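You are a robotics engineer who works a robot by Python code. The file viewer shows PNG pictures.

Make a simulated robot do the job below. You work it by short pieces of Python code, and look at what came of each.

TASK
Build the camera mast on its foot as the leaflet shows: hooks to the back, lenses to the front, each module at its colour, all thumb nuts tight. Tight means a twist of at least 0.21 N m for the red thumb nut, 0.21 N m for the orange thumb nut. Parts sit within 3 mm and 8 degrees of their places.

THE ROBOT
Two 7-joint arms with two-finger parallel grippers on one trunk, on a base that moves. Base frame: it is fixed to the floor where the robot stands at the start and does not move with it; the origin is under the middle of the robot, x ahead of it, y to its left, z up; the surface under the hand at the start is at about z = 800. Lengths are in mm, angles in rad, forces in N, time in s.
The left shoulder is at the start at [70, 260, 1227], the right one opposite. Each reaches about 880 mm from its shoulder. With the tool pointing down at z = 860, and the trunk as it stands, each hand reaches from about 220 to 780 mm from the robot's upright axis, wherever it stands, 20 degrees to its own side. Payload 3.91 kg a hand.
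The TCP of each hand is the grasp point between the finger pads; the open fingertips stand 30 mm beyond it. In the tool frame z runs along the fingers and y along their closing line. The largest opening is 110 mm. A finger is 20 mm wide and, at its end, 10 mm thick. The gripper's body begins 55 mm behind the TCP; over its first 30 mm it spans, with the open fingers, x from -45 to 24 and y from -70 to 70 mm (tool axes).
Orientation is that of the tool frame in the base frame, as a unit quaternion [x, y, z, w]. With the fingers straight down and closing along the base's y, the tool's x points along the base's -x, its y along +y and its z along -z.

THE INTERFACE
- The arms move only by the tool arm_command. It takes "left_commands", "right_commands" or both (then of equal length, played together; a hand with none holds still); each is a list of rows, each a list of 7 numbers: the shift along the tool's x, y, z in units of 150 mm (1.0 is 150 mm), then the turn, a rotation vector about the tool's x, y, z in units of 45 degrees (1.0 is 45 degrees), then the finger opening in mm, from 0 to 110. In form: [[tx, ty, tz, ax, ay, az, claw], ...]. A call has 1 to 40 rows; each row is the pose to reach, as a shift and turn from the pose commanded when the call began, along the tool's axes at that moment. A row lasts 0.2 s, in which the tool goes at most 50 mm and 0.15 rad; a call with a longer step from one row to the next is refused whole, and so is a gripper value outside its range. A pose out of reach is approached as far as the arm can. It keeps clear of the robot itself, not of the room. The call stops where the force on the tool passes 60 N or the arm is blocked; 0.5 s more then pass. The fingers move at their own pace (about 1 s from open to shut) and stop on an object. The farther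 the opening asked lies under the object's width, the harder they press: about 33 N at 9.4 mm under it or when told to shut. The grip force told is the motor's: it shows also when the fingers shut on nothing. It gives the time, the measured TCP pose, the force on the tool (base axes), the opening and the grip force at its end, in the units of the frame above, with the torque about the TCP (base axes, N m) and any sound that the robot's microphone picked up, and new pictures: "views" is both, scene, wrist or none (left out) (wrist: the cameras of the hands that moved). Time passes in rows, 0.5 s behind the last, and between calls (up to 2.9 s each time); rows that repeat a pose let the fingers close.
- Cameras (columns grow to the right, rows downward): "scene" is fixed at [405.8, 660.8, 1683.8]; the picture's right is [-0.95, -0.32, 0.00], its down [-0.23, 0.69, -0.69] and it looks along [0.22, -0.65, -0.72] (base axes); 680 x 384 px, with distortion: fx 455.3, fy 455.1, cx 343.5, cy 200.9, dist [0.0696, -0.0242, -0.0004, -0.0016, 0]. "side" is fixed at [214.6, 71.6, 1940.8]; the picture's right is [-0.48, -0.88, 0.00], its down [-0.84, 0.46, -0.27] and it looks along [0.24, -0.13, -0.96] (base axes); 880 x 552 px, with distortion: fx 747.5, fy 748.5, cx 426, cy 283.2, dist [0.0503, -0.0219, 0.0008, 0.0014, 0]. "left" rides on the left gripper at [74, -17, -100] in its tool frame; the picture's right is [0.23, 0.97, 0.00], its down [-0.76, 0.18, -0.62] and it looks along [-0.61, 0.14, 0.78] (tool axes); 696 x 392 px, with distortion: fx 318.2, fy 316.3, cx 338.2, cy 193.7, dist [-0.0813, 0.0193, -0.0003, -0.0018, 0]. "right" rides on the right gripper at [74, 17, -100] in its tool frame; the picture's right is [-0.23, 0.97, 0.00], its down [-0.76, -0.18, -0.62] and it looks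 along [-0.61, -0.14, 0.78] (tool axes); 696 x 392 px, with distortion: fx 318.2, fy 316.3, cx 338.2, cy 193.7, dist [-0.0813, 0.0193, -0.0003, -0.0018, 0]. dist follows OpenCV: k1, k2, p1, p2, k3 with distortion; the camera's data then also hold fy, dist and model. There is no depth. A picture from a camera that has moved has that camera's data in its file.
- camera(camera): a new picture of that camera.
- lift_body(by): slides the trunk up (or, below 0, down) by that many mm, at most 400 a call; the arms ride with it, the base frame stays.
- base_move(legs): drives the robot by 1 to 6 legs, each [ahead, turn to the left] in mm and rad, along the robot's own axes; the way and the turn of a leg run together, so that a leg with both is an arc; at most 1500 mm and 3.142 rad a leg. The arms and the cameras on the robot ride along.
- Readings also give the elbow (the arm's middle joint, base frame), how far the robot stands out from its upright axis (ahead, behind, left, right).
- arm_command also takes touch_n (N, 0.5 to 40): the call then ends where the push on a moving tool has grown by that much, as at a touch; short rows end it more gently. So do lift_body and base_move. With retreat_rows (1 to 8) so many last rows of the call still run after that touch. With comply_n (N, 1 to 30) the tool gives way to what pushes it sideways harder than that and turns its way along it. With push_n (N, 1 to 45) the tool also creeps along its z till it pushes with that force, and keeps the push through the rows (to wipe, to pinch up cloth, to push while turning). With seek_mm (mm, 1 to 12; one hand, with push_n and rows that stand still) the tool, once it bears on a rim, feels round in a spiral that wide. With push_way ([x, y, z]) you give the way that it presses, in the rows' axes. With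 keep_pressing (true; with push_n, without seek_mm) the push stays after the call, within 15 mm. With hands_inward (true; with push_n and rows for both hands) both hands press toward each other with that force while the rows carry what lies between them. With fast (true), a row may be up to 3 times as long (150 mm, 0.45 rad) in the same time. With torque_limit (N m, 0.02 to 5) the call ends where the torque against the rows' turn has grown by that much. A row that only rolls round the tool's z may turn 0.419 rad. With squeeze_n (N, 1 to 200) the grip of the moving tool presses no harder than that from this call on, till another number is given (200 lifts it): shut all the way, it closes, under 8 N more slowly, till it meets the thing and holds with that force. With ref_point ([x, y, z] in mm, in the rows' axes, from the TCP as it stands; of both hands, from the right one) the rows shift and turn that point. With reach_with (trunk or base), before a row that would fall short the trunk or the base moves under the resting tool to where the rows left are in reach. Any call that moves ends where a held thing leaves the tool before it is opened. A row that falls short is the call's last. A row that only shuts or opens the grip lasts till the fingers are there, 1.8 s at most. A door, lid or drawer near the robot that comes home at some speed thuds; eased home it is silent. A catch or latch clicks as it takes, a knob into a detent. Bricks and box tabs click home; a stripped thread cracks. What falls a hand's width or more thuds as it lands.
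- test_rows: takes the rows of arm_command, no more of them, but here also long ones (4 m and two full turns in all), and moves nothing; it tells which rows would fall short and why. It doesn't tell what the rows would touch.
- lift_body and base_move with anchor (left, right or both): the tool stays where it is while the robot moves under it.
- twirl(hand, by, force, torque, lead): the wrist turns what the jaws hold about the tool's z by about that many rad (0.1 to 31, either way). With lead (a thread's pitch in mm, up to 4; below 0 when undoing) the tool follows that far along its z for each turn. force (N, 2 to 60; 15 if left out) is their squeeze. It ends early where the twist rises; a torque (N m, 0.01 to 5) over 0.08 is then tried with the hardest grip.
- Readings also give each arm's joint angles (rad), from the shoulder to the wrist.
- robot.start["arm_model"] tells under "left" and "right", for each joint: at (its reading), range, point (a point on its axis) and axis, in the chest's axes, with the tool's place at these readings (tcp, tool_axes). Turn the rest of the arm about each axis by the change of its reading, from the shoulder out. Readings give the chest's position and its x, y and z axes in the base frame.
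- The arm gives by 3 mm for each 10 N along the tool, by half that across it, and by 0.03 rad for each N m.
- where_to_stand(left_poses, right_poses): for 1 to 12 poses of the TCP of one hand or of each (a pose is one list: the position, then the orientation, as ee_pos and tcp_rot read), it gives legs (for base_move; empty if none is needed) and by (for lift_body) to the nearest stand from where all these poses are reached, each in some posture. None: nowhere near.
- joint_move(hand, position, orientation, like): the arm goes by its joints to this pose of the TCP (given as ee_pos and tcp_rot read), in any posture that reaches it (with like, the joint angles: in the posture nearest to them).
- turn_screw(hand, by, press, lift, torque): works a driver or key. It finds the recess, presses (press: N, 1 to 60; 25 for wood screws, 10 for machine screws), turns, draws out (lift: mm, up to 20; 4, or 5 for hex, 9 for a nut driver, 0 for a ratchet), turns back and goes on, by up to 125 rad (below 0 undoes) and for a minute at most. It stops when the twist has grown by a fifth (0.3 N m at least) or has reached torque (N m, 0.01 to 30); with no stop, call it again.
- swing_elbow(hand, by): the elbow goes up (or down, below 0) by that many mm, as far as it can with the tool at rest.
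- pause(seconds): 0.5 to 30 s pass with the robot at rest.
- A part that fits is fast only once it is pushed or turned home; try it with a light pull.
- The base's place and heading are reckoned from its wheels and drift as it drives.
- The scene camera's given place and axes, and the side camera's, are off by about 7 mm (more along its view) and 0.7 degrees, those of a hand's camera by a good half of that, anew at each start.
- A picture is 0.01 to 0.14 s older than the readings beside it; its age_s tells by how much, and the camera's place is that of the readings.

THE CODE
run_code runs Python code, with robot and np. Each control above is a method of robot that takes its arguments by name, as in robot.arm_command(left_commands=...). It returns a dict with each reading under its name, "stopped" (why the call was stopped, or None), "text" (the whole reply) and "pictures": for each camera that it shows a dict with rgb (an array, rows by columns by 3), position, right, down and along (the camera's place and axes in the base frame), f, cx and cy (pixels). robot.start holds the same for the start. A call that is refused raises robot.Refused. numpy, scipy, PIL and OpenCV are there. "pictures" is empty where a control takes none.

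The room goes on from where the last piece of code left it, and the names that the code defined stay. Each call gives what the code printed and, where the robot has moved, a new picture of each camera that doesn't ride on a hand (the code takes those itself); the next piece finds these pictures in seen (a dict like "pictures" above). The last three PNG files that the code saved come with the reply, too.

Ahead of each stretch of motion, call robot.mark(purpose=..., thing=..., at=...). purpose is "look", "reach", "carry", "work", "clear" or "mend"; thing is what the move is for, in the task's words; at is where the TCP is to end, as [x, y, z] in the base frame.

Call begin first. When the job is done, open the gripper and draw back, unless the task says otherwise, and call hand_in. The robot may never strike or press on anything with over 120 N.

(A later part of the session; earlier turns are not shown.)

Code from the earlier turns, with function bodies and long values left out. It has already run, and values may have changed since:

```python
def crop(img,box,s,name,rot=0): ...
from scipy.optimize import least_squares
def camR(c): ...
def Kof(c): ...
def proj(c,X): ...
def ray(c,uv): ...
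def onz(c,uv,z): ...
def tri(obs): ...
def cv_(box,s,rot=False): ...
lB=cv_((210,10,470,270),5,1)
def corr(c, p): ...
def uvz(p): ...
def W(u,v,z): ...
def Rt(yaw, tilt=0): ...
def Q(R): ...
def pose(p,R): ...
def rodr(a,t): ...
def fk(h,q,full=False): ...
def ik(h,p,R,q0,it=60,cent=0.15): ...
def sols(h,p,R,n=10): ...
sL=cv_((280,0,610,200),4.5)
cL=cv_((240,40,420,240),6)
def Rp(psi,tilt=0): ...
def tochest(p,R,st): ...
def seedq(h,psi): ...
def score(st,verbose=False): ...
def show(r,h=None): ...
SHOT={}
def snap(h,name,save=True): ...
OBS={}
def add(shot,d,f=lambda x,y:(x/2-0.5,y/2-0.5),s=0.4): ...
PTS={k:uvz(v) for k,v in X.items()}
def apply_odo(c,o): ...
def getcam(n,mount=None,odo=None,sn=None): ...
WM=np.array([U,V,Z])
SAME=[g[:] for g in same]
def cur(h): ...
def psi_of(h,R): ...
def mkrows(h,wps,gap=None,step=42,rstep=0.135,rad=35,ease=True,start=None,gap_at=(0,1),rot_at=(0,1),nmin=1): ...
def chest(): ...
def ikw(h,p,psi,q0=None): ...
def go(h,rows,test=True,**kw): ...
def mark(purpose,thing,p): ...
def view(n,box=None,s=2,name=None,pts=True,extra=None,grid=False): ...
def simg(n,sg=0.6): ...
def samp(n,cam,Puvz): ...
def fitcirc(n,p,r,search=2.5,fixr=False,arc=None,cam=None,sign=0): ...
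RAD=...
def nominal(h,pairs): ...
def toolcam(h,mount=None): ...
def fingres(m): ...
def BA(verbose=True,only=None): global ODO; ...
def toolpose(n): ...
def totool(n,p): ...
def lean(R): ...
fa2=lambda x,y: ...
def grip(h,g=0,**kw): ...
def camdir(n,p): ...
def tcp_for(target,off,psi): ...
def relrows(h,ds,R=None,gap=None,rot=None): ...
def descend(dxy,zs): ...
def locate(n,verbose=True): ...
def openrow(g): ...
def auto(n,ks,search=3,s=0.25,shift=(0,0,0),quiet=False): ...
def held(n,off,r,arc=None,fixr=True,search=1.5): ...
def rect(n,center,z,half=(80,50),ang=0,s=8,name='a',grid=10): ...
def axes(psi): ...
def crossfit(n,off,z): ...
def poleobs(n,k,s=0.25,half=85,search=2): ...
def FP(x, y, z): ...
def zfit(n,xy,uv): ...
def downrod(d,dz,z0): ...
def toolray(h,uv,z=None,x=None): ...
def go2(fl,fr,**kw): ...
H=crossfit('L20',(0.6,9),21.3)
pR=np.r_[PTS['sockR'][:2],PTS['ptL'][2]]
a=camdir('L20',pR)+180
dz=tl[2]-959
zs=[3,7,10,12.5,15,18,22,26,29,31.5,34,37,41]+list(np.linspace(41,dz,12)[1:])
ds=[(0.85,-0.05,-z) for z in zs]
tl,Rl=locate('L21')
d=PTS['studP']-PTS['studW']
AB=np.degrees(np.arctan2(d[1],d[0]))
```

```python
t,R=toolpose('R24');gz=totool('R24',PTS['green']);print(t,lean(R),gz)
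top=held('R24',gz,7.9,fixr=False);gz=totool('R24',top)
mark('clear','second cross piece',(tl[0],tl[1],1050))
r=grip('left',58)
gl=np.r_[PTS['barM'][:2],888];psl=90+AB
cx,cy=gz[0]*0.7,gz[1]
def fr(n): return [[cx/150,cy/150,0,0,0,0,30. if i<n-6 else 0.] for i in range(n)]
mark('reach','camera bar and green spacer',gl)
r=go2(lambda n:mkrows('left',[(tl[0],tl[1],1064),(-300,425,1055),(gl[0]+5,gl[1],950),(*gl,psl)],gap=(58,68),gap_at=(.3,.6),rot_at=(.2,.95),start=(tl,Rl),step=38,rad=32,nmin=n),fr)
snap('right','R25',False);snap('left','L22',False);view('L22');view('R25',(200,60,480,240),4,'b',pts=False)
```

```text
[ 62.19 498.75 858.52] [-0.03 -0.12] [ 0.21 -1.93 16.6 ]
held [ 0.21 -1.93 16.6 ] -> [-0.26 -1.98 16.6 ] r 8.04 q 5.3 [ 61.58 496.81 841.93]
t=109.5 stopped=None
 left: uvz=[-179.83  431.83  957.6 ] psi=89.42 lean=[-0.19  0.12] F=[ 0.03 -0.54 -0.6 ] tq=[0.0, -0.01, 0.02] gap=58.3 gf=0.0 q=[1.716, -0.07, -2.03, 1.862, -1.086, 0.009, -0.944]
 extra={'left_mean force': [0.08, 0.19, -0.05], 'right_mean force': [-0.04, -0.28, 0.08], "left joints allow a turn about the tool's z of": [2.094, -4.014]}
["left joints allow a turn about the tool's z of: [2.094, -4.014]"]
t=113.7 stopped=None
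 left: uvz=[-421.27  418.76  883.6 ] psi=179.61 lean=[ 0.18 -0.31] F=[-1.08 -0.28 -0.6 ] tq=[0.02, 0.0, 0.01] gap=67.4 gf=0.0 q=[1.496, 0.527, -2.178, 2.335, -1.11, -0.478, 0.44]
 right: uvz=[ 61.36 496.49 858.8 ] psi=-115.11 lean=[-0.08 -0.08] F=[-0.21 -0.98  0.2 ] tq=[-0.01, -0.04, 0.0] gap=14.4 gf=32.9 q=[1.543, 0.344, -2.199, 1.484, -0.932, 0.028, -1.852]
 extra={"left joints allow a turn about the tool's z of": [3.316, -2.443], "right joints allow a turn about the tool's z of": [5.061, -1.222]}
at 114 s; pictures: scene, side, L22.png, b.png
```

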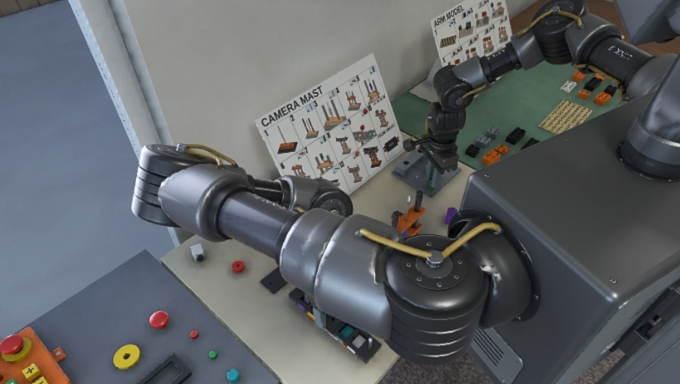

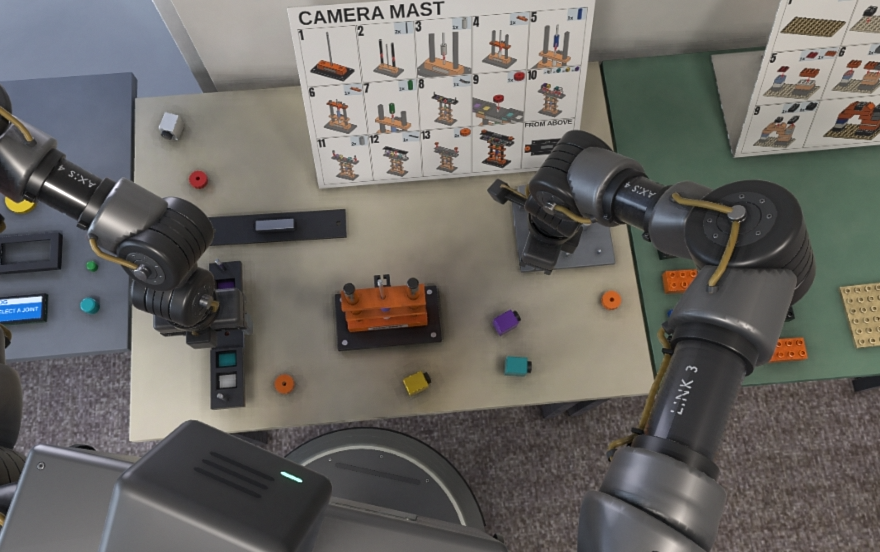

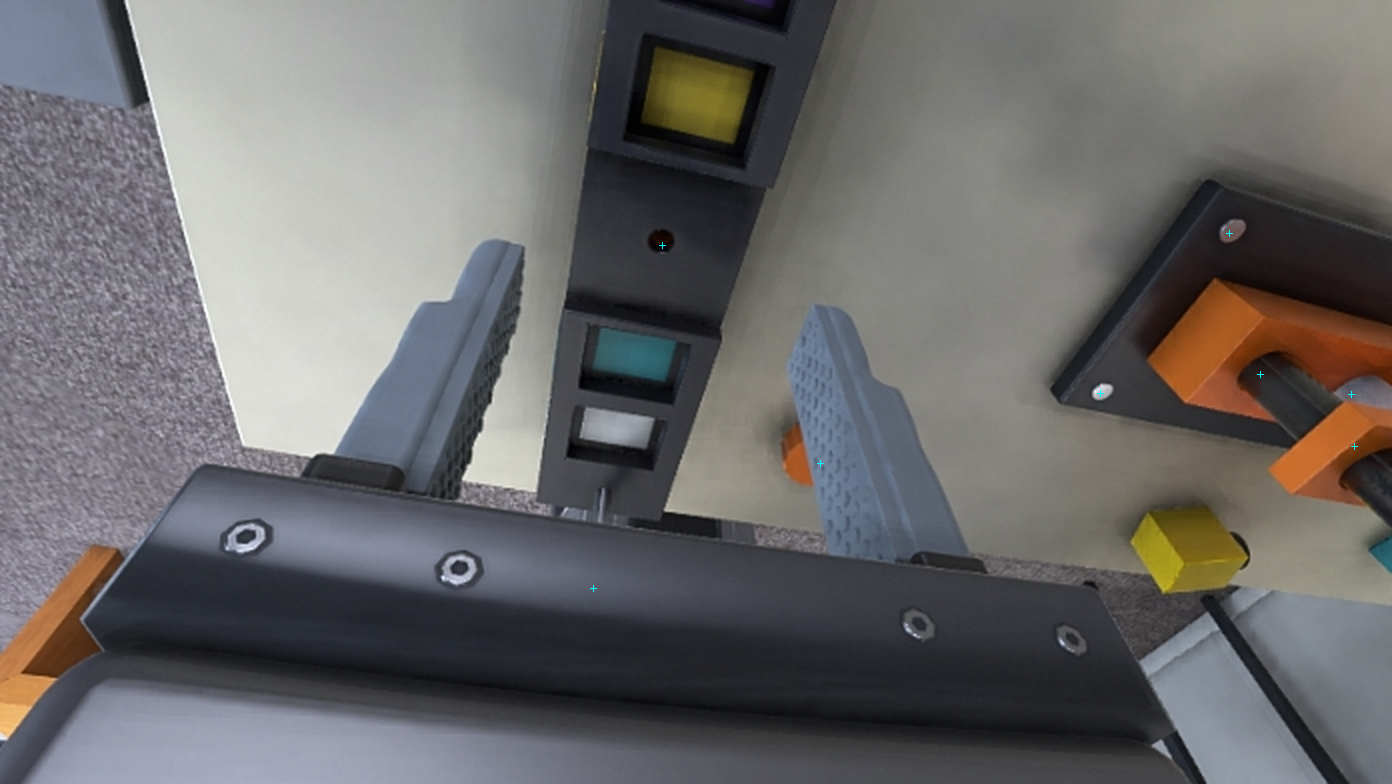

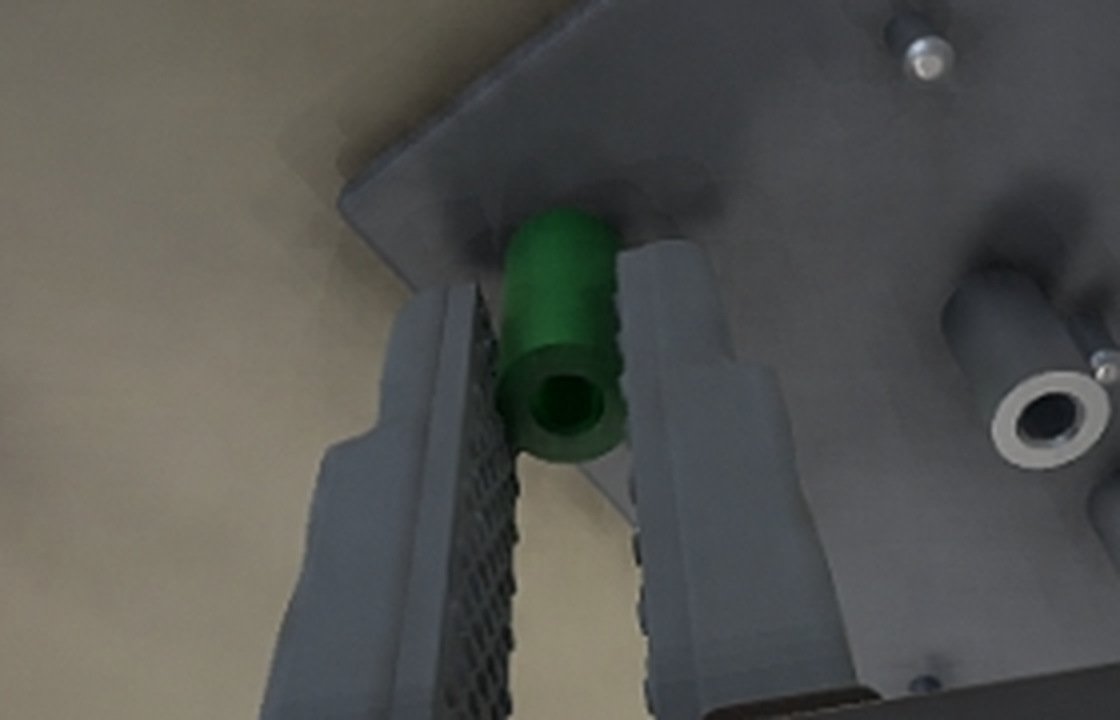

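```python
RAD['barM']=3.6
auto('L22',['barM','scrBL','scrFL'],search=2.5);auto('R25',['grey1','grey2','rack1'],search=2.5,quiet=True)
sd=BA(only=['L22','L21','R25']);tl,Rl=toolpose('L22');t,R=toolpose('R25');print(tl,lean(Rl),psi_of('left',Rl),PTS['barM'],totool('L22',PTS['barM']))
rect('L22',PTS['barM'],PTS['barM'][2]+6,(120,35),AB,s=6,name='a')
gz=totool('R25',PTS['green']);top=held('R25',gz,7.9,fixr=False);gz=totool('R25',top);print(gz)
SOFF=np.array([gz[0],0,gz[2]+35]);ps=-115
tg=tcp_for(PTS['rodtop']+(0,0,22),SOFF,ps)+(0.3,0.5,0)
gl=np.r_[PTS['barM'][:2],838];psl=90+AB
mark('carry','green spacer',tg)
r=go2(lambda n:mkrows('left',[(*gl,psl)],start=(tl,Rl),step=16,nmin=6),lambda n:mkrows('right',[(t[0],t[1],885),(t[0]-3,t[1],930),(-75,448,1086),(*tg,ps)],start=(t,R),step=36,rad=40))
snap('right','R26',False);snap('left','L23',False);view('L23');view('R26',(200,20,480,240),5,'b',pts=False)
```

```text
L22 barM d [-0.65  1.15] r 3.60 q 6.1 [661.1  240.95] 
L22 scrBL d [0.15 1.11] r 4.00 q 8.6 [1232.36  230.68] 
L22 scrFL d [0.34 0.84] r 3.81 q 11.0 [1102.5   391.79] 
code24:42: RuntimeWarning: invalid value encountered in sqrt
  cov=np.linalg.inv(s.jac.T@s.jac);sd=np.sqrt(np.diag(cov));msd,osd,snsd,Xsd=un(sd)
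left [ 2.05 -4.42 -5.05] [-0.6   0.28  0.2 ] sd [0.31 0.63 0.83] [0.09 0.08 0.07]
right [-1.18  1.2  -2.18] [-0.25  0.04 -0.06] sd [0.2  0.47 0.88] [0.07 0.06 0.07]
L22 rms 0.08 (array([0.4 , 0.64, 1.2 ]), array([-0.03, -0.03, -0.04])) []
L21 rms 0.17 (array([ 0.09, -0.28, -0.13]), array([-0.03, -0.04, -0.01])) []
R25 rms 0.10 (array([ 0.33,  0.02, -0.18]), array([0.02, 0.02, 0.02])) []
[-421.44  417.3   886.16] [ 0.19 -0.4 ] 179.5610830796404 [-423.01  419.69  824.48] [ 2.81 -1.8  61.66]
held [ 0.28  0.49 15.97] -> [-0.17 -0.27 15.97] r 7.95 q 4.3 [ 61.25 496.17 841.93]
[-0.17 -0.27 15.97]
t=116.9 stopped=None
 left: uvz=[-423.63  420.75  836.6 ] psi=179.47 lean=[0.15 0.38] F=[-0.15 -0.4  -0.6 ] tq=[-0.05, 0.03, 0.01] gap=67.4 gf=0.0 q=[1.381, 0.538, -2.206, 2.208, -1.033, -0.559, 0.295]
 right: uvz=[-177.64  425.68 1084.5 ] psi=-115.22 lean=[-0.32  0.33] F=[-0.42  0.91  0.  ] tq=[0.02, 0.01, 0.01] gap=14.4 gf=33.2 q=[1.937, 0.0, -1.799, 1.979, -1.211, 0.243, -1.026]
 extra={"left joints allow a turn about the tool's z of": [3.316, -2.618], "right joints allow a turn about the tool's z of": [4.014, -1.92]}
at 117 s; pictures: scene, side, a.png, L23.png, b.png
```

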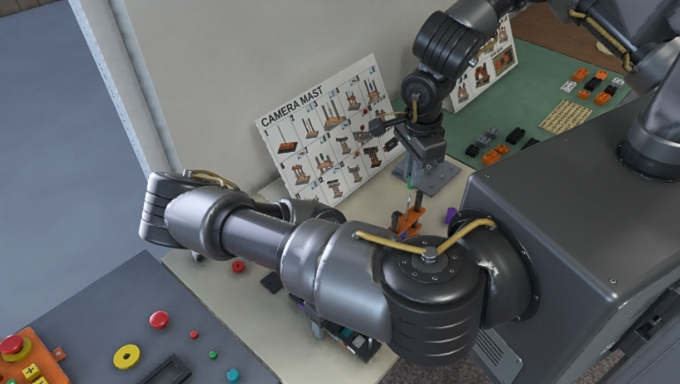

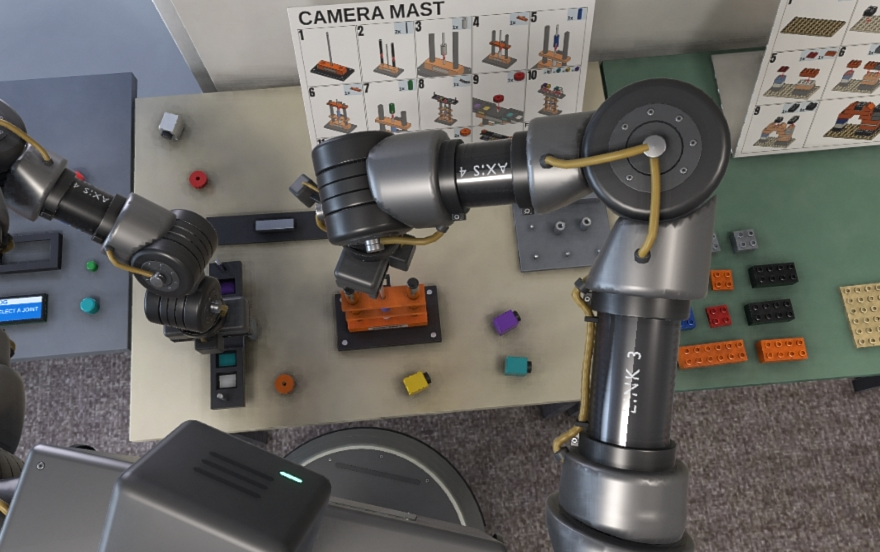

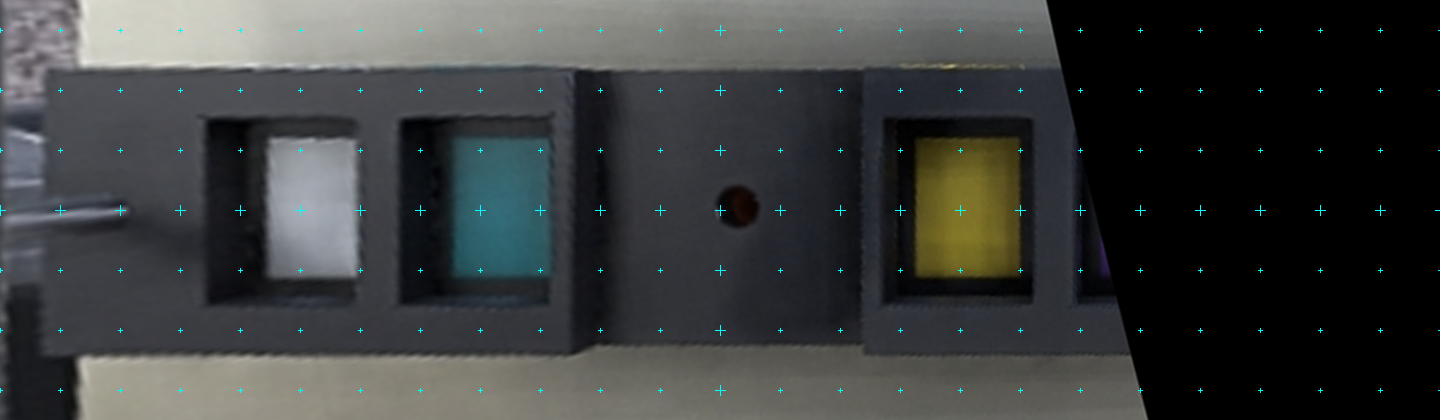

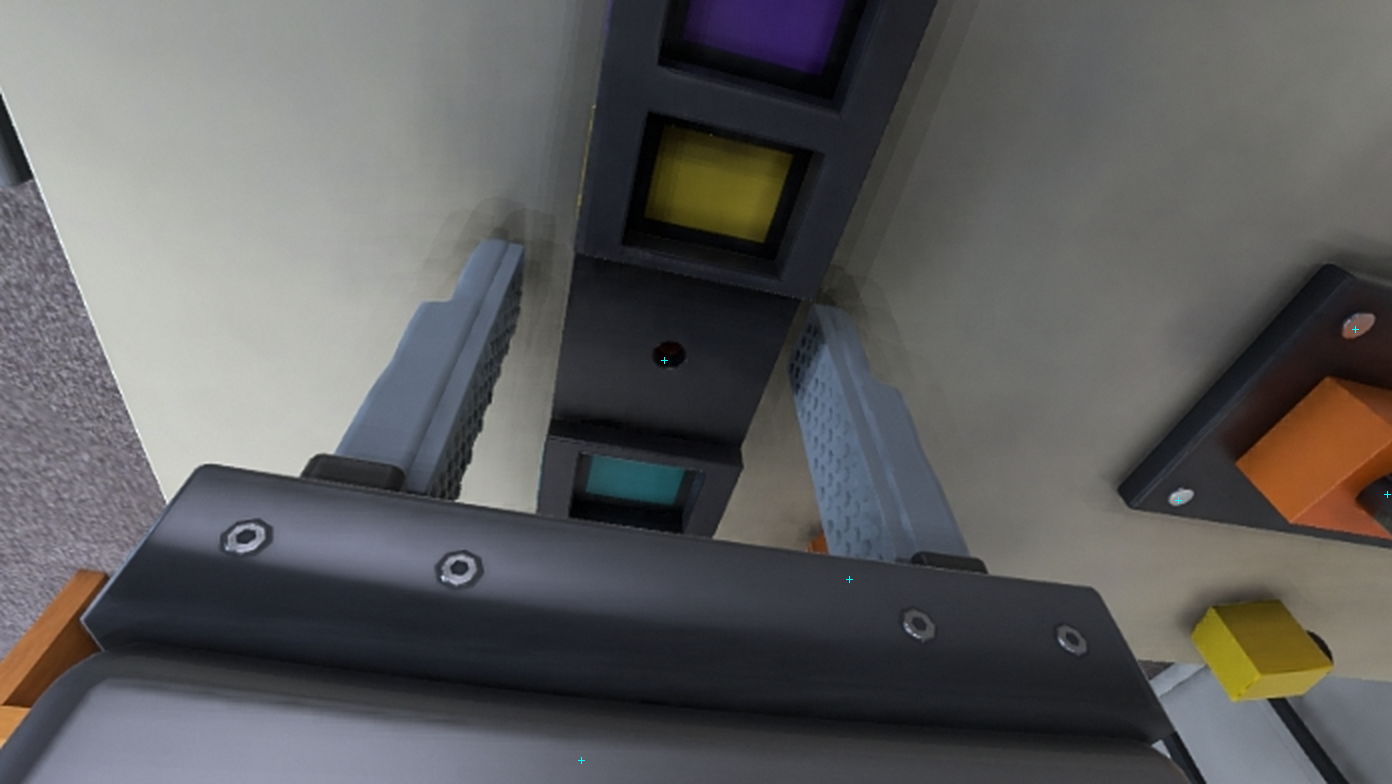

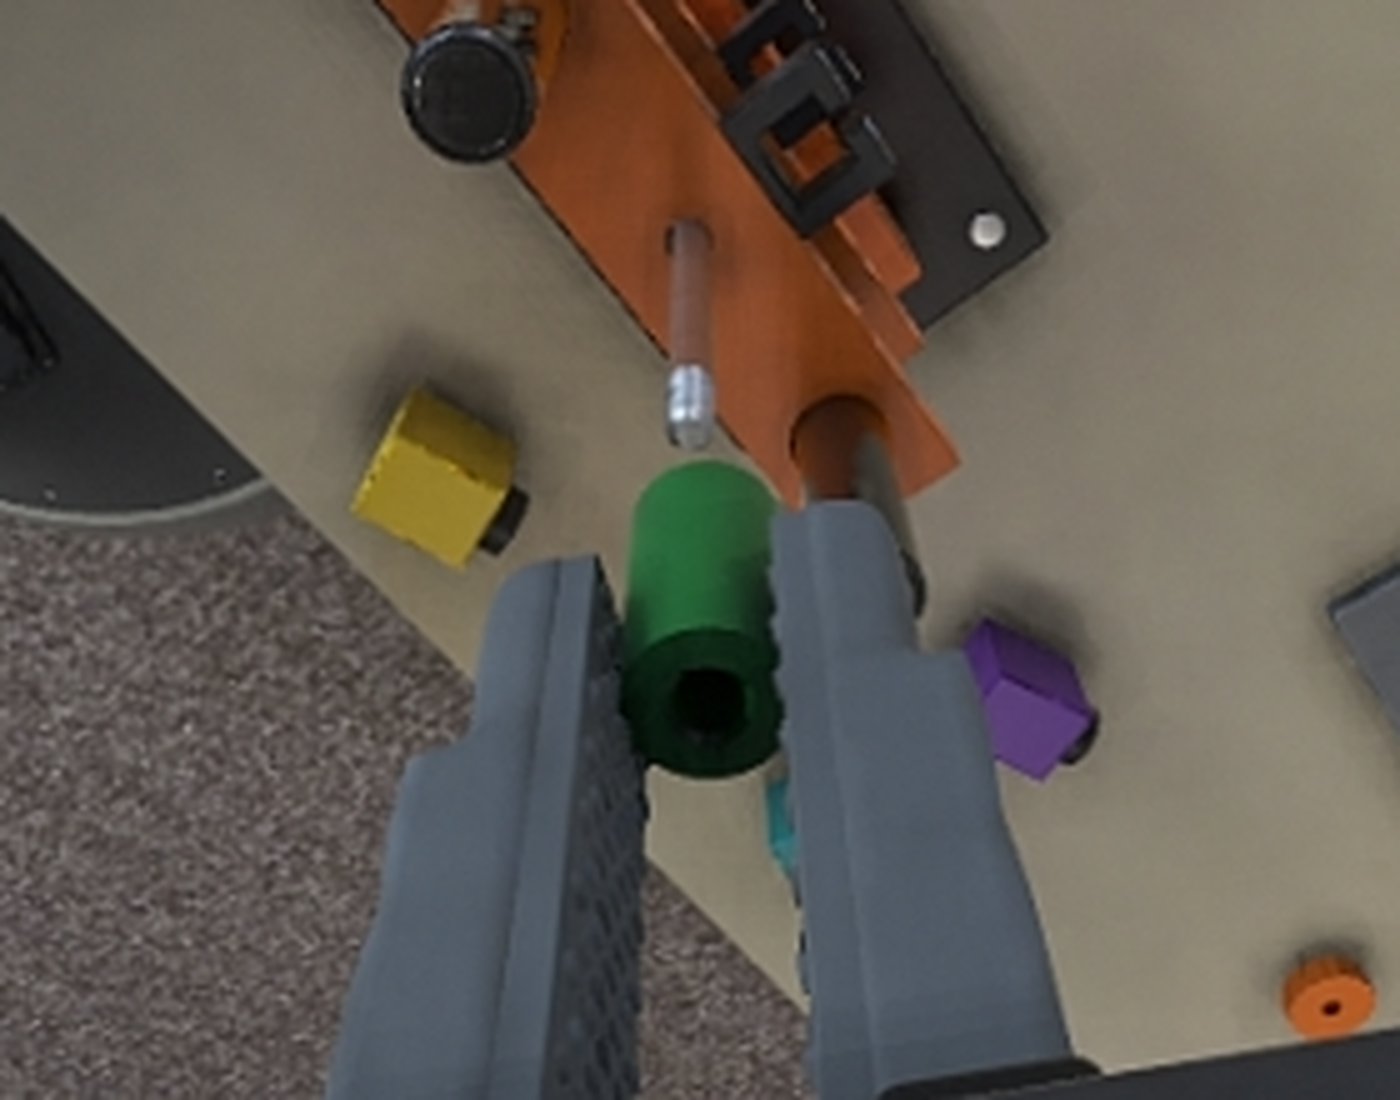

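```python
SAME.append(['ptL','ptR'])
auto('R26',['scrBR','rack1','grey1','grey2','or2'],search=2.5,quiet=True)
c,r_,q,px=fitcirc('R26',PTS['rodtop'],2.0,2.0);print(r_,q,(px+.5-(200,20))*5)
OBS[('R26','rodtop')]=(np.array(cv_((200,20,480,240),5)(693,431)),0.25)
t,R=locate('R26');print(totool('R26',PTS['rodtop']))
top=held('R26',gz,7.9,fixr=False)
bot=held('R26',gz+(0,0,35),7.9,arc=80)
rod=uvz(onz(getcam('R26'),OBS[('R26','rodtop')][0],PTS['rodtop'][2]));d=rod-bot;print(d)
f=cv_((200,20,480,240),5);print('cross top',[zfit('R26',FP(x,y,0),f(*uv)) for x,y,uv in[(58,14,(960,461)),(0,0,(689,240))]])
view('R26',(310,70,380,180),10,'a',pts=False,extra={'a':rod,'b':bot})
```

```text
2.0364360099926673 5.196690457866082 [683.63 434.19]
R26 res [[0.1, -0.0], [-0.0, 0.0], [0.1, -0.0], [0.0, 0.0], [-0.2, -0.1], [-0.0, 0.1]] tool [-177.87  424.4  1084.38] [-0.24  0.32] -115.0
[ 0.87 -1.31 74.71]
held [-0.17 -0.27 15.97] -> [-0.12 -0.39 15.97] r 7.88 q 5.5 [-177.99  424.09 1068.41]
held [-0.17 -0.27 50.97] -> [-0.38 -0.15 50.97] r 7.90 q 6.3 [-177.81  424.39 1033.41]
[ -1.76  -0.35 -23.74]
cross top [(np.float64(931.8), np.float64(0.92)), (np.float64(933.1), np.float64(0.72))]
at 117 s; pictures: a.png
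```

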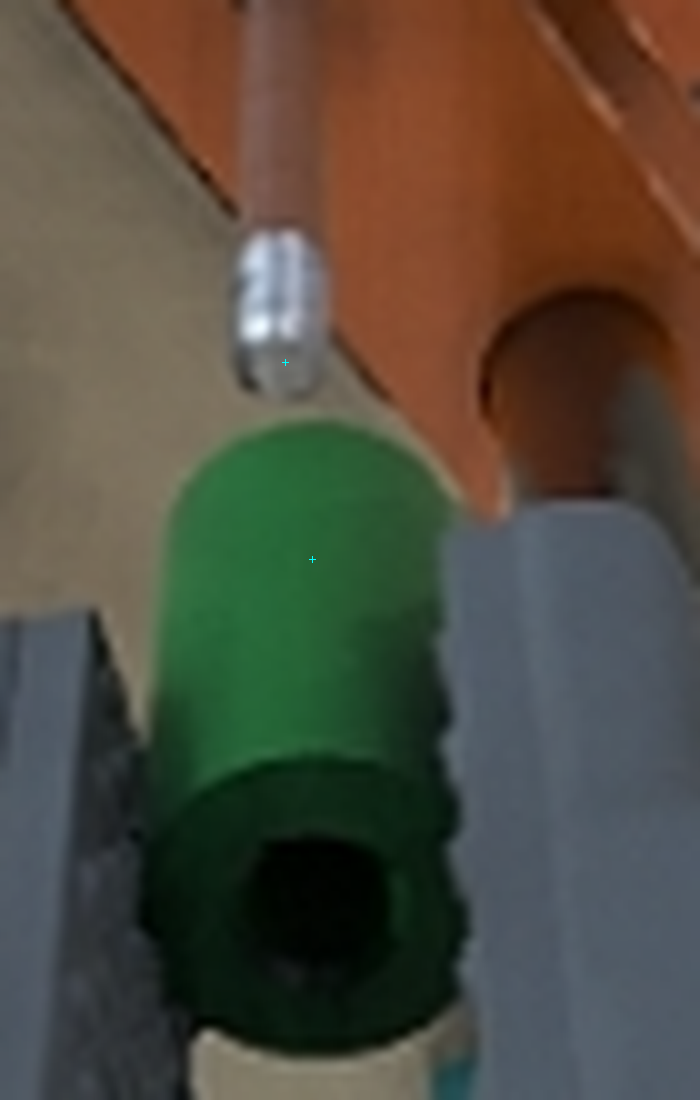

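```python
zs=[3,8,13,18,21,23.5,25.5,28,32]+list(np.linspace(32,92,13)[1:])+[95,97.5,100,102,104]
ds=[(d[0]+0.1,d[1],-z) for z in zs]
mark('carry','green spacer',t+(d[0],d[1],-99))
r=go('right',relrows('right',ds,R,rot=(-0.2,-0.15,0)),touch_n=12)
snap('right','R27',False);view('R27',(160,0,520,260),4,'a',pts=False)
```

```text
t=122.4 stopped=None
 right: uvz=[-179.74  424.26  982.8 ] psi=-115.11 lean=[ 0.16 -0.  ] F=[ 2.95  1.48 11.5 ] tq=[-0.03, 0.01, 0.03] gap=14.4 gf=32.7 q=[1.742, -0.059, -1.955, 1.908, -1.147, 0.035, -1.07]
 extra={"right joints allow a turn about the tool's z of": [4.014, -1.92]}
["right joints allow a turn about the tool's z of: [4.014, -1.92]"]
at 122 s; pictures: scene, side, a.png
```

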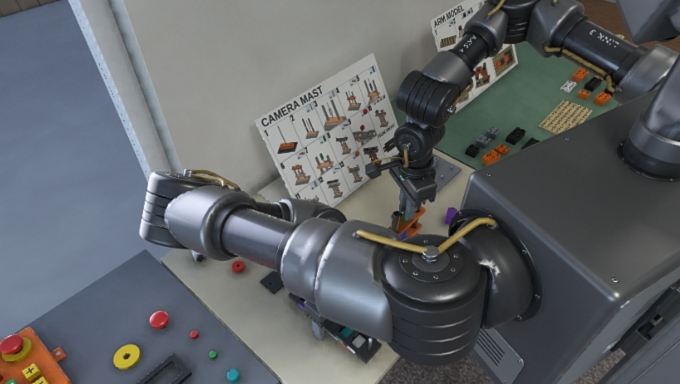

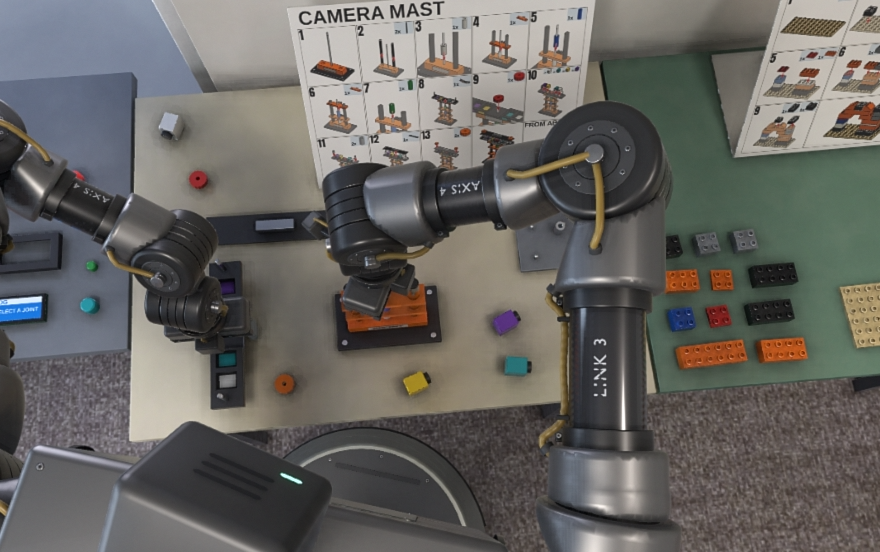

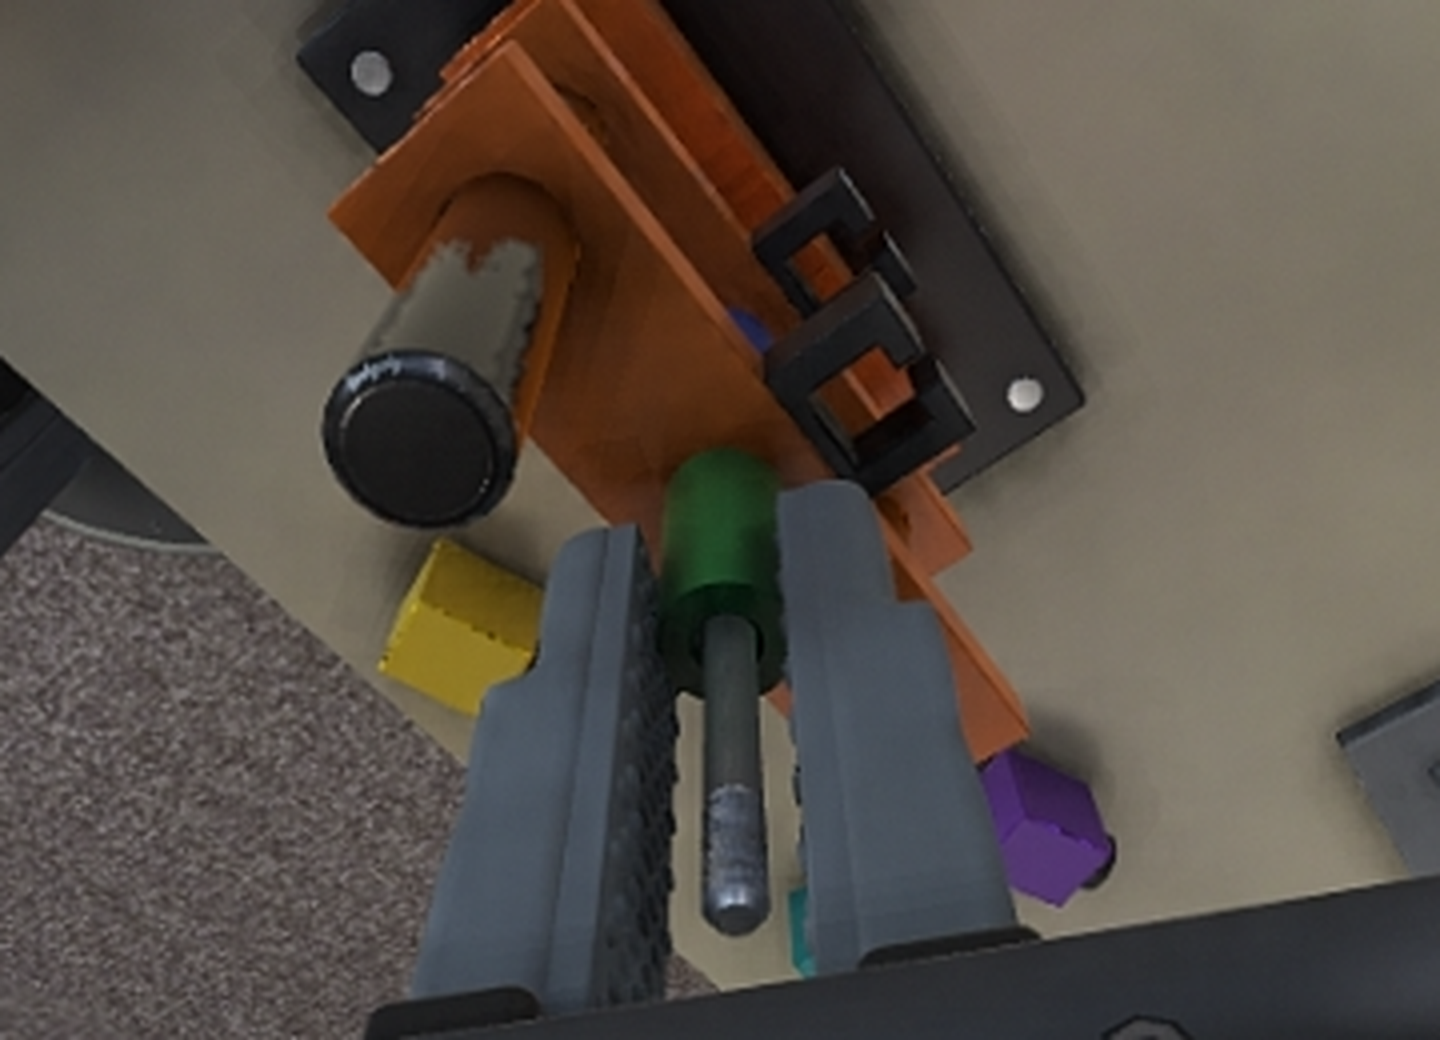

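```python
auto('R27',['scrBR','scrFL','rack1'],search=2.5,quiet=True);poleobs('R27','ptL',half=110,s=0.5);t,R=locate('R27')
crop(SHOT['R24']['rgb'],(30,110,180,265),8,'a.png')
crop(SHOT['R11']['rgb'],(0,65,120,240),7,'b.png')
crop(SHOT['L21']['rgb'],(455,25,535,105),12,'c.png')
```

```text
R27 ptL [-0.56  0.78  0.  ] 7.8
R27 res [[0.0, -0.0], [-0.1, -0.0], [0.1, 0.0], [0.1, 0.2]] tool [-179.77  424.12  983.53] [0.08 0.02] -115.04
at 122 s; pictures: a.png, b.png, c.png
```

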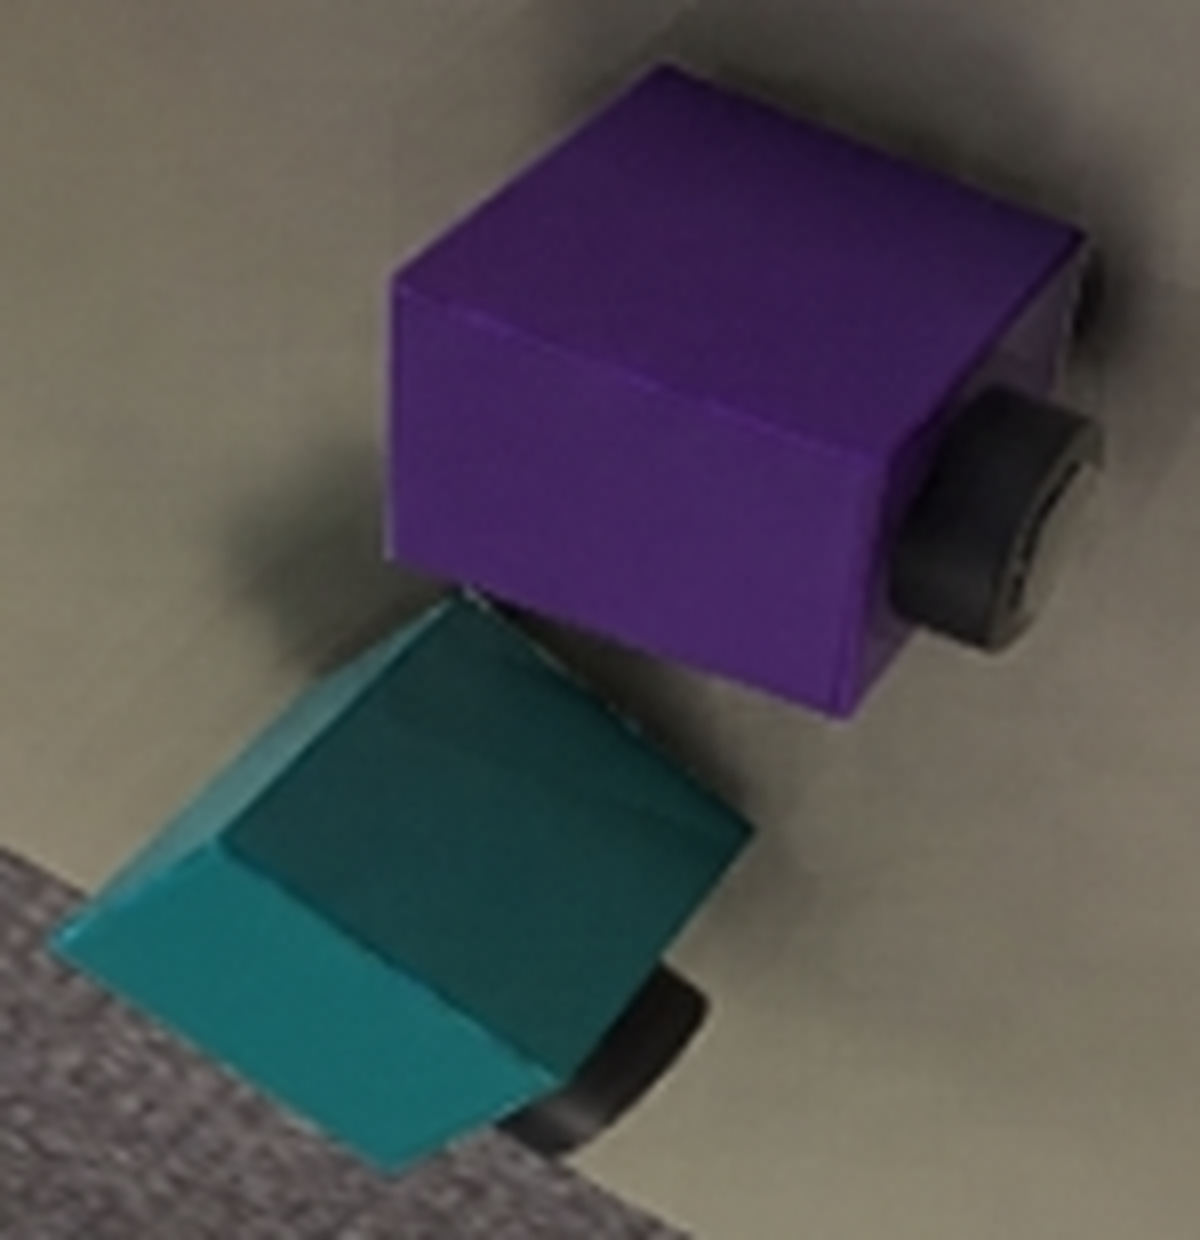

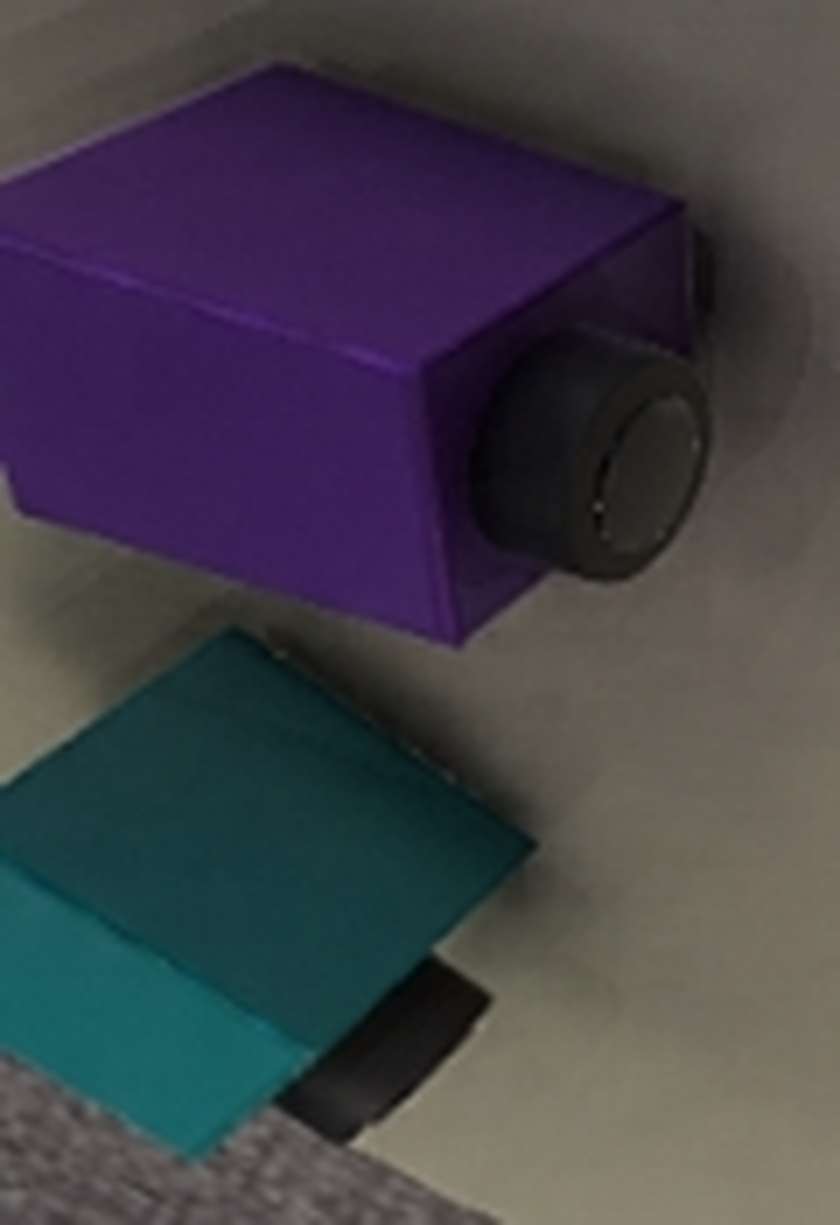

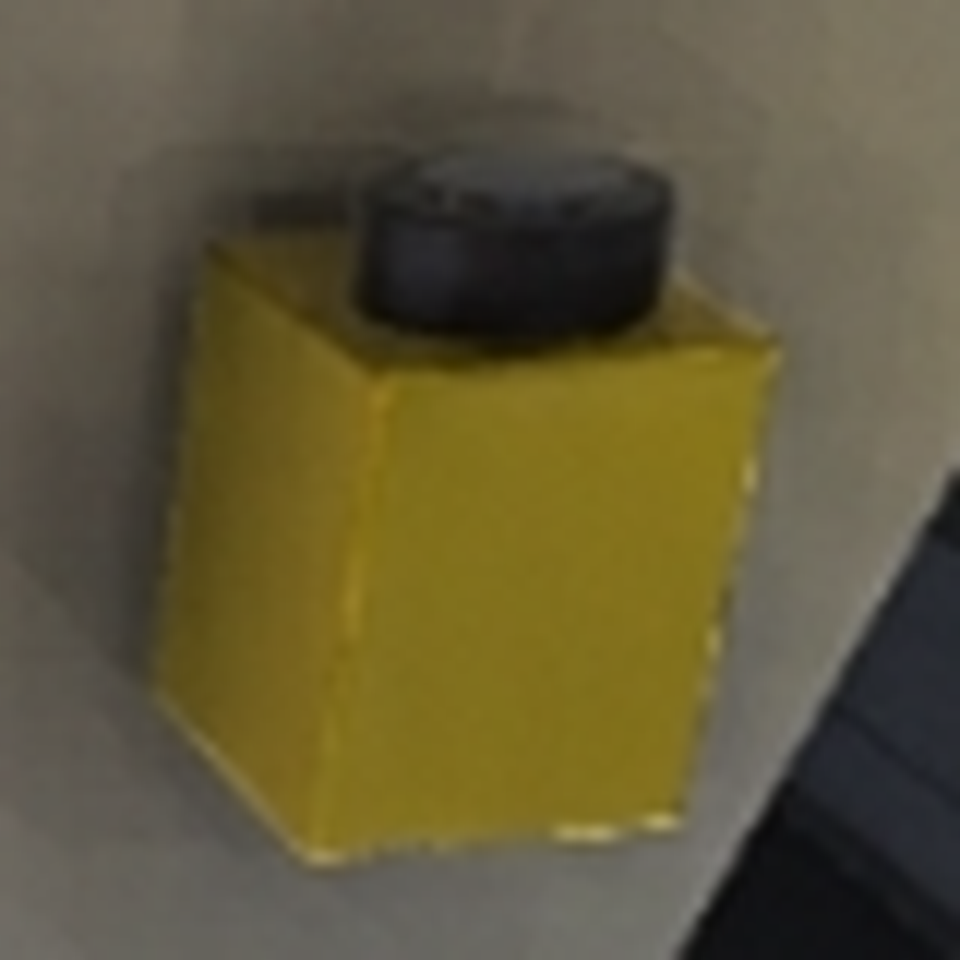

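```python
fa=cv_((30,110,180,265),8);fb=cv_((0,65,120,240),7);fc=cv_((455,25,535,105),12)
MO=[('purple','R24',(-1,1,0),fa(663,60)),('purple','R24',(1,1,0),fa(1087,233)),('purple','R24',(-1,1,1),fa(391,278)),('purple','R24',(1,1,1),fa(882,455)),('purple','R24',(-1,-1,1),fa(386,555)),('purple','R24',(1,-1,1),fa(848,723)),
('teal','R24',(-1,1,0),fa(462,590)),('teal','R24',(1,1,0),fa(757,828)),('teal','R24',(-1,1,1),fa(218,843)),('teal','R24',(1,1,1),fa(563,1085)),('teal','R24',(-1,-1,1),fa(47,943)),('teal','R24',(1,-1,1),fa(388,1180)),
('purple','R11',(-1,1,0),fb(280,60)),('purple','R11',(1,1,0),fb(690,202)),('purple','R11',(1,1,1),fb(415,368)),('purple','R11',(1,-1,1),fb(460,652)),('purple','R11',(-1,-1,1),fb(18,513)),
('teal','R11',(-1,1,0),fb(232,624)),('teal','R11',(1,1,0),fb(540,846)),('teal','R11',(1,1,1),fb(318,1052)),('teal','R11',(1,-1,1),fb(194,1163)),
('yellow','L21',(1,1,0),fc(205,240)),('yellow','L21',(-1,1,0),fc(155,690)),('yellow','L21',(1,1,1),fc(375,368)),('yellow','L21',(1,-1,1),fc(785,335)),('yellow','L21',(-1,1,1),fc(308,868)),('yellow','L21',(-1,-1,1),fc(685,828))]
f5=cv_((200,20,480,240),5)
MO+=[('yellow','R26',(-1,-1,1),f5(350,507)),('yellow','R26',(1,-1,1),f5(460,568)),('yellow','R26',(-1,1,0),f5(418,387)),('purple','R26',(1,-1,1),f5(1043,780)),('purple','R26',(1,1,1),f5(1095,716)),('purple','R26',(-1,1,0),f5(987,617))]
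def mpt(m,dims,c):
    a=np.radians(m[2]);D,Wd,z0,z1=dims
    return np.array([m[0]+c[0]*D/2*np.cos(a)-c[1]*Wd/2*np.sin(a),m[1]+c[0]*D/2*np.sin(a)+c[1]*Wd/2*np.cos(a),z0+(z1-z0)*c[2]])
ms=['purple','teal','yellow'];CAMC={n:getcam(n) for n in{o[1] for o in MO}}
def f(x):
    return np.concatenate([proj(CAMC[n],mpt(x[4+3*ms.index(m):7+3*ms.index(m)],x[:4],c)@WM)[0]-uv for m,n,c,uv in MO])
s=least_squares(f,[30,24,801,835,0,400,30,5,330,0,-145,320,10],loss='soft_l1');print(s.x,np.abs(s.fun).max(),np.sqrt((s.fun**2).mean()))
MD=s.x[:4];MOD={m:s.x[4+3*i:7+3*i] for i,m in enumerate(ms)}
m=MOD['purple'];a=np.radians(m[2])
def g(x): return proj(CAMC['R11'],np.array([m[0]+x[0]*np.cos(a),m[1]+x[0]*np.sin(a),x[1]])@WM)[0]-fb(643,458)
print('lens face',least_squares(g,[22,820]).x)
```

```text
[  29.96   24.07  800.89  831.23   -0.26  395.16   24.18    6.73  326.24   -9.77 -146.14  316.8    19.37] 1.1264213380112267 0.48815588256939296
lens face [ 21.22 818.05]
at 122 s; pictures: none, as the robot has not moved
```

```python
auto('L23',['barM','scrBL','scrFL'],search=2.5);tl,Rl=locate('L23');bz=totool('L23',PTS['barM']);print(bz)
mark('clear','green spacer',(t[0],t[1],1050))
r=grip('right',26)
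m=MOD['teal'];ps=-90+m[2];g=np.array([m[0],m[1],880.])
def fl(n): return [[bz[0]/150,bz[1]/150,0,0,0,0,68. if i<n-7 else 0.] for i in range(n)]
mark('reach','camera bar and teal module',g)
r=go2(fl,lambda n:mkrows('right',[(t[0],t[1],1062),(-85,385,1055),(g[0]-4,g[1]+2,940),(*g,ps)],gap=(26,44),gap_at=(.35,.7),rot_at=(.25,.9),start=(t,R),step=38,rad=32,nmin=n))
snap('right','R28',False);snap('left','L24',False);view('L24');view('R28')
```

```text
L23 barM d [0.77 1.64] r 3.59 q 5.2 [669.49 355.11] 
L23 scrBL d [-0.38  1.07] r 3.95 q 8.4 [1358.    325.45] 
L23 scrFL d [-0.46  1.53] r 3.78 q 9.5 [1181.06  497.38] 
L23 res [[-0.1, 0.1], [0.0, 0.0], [0.0, -0.1]] tool [-424.49  420.1   837.21] [0.17 0.31] 179.47
[-0.46  1.44 12.73]
t=124.0 stopped=None
 right: uvz=[-179.81  424.67  982.7 ] psi=-114.97 lean=[ 0.08 -0.24] F=[-0.33 -0.48  0.  ] tq=[0.02, 0.03, 0.02] gap=25.6 gf=0.1 q=[1.742, -0.058, -1.955, 1.908, -1.147, 0.038, -1.07]
 extra={'left_mean force': [0.0, -0.19, 0.0], 'right_mean force': [-0.36, -0.19, 0.39], "right joints allow a turn about the tool's z of": [4.014, -1.92]}
["right joints allow a turn about the tool's z of: [4.014, -1.92]"]
t=127.1 stopped=None
 left: uvz=[-421.74  420.96  837.5 ] psi=179.36 lean=[0.29 0.3 ] F=[ 0.26 -0.32  1.1 ] tq=[0.0, -0.12, 0.0] gap=47.7 gf=33.1 q=[1.374, 0.531, -2.204, 2.196, -1.031, -0.557, 0.29]
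 right: uvz=[  7.61 324.91 875.4 ] psi=-99.56 lean=[-0.09  0.07] F=[-0.09 -0.04  0.3 ] tq=[0.02, 0.0, 0.0] gap=43.6 gf=0.0 q=[1.492, 0.476, -2.152, 2.176, -1.079, -0.398, -1.66]
 extra={"left joints allow a turn about the tool's z of": [3.316, -2.618], "right joints allow a turn about the tool's z of": [4.712, -1.396]}
at 127 s; pictures: scene, side, L24.png, R28.png
```

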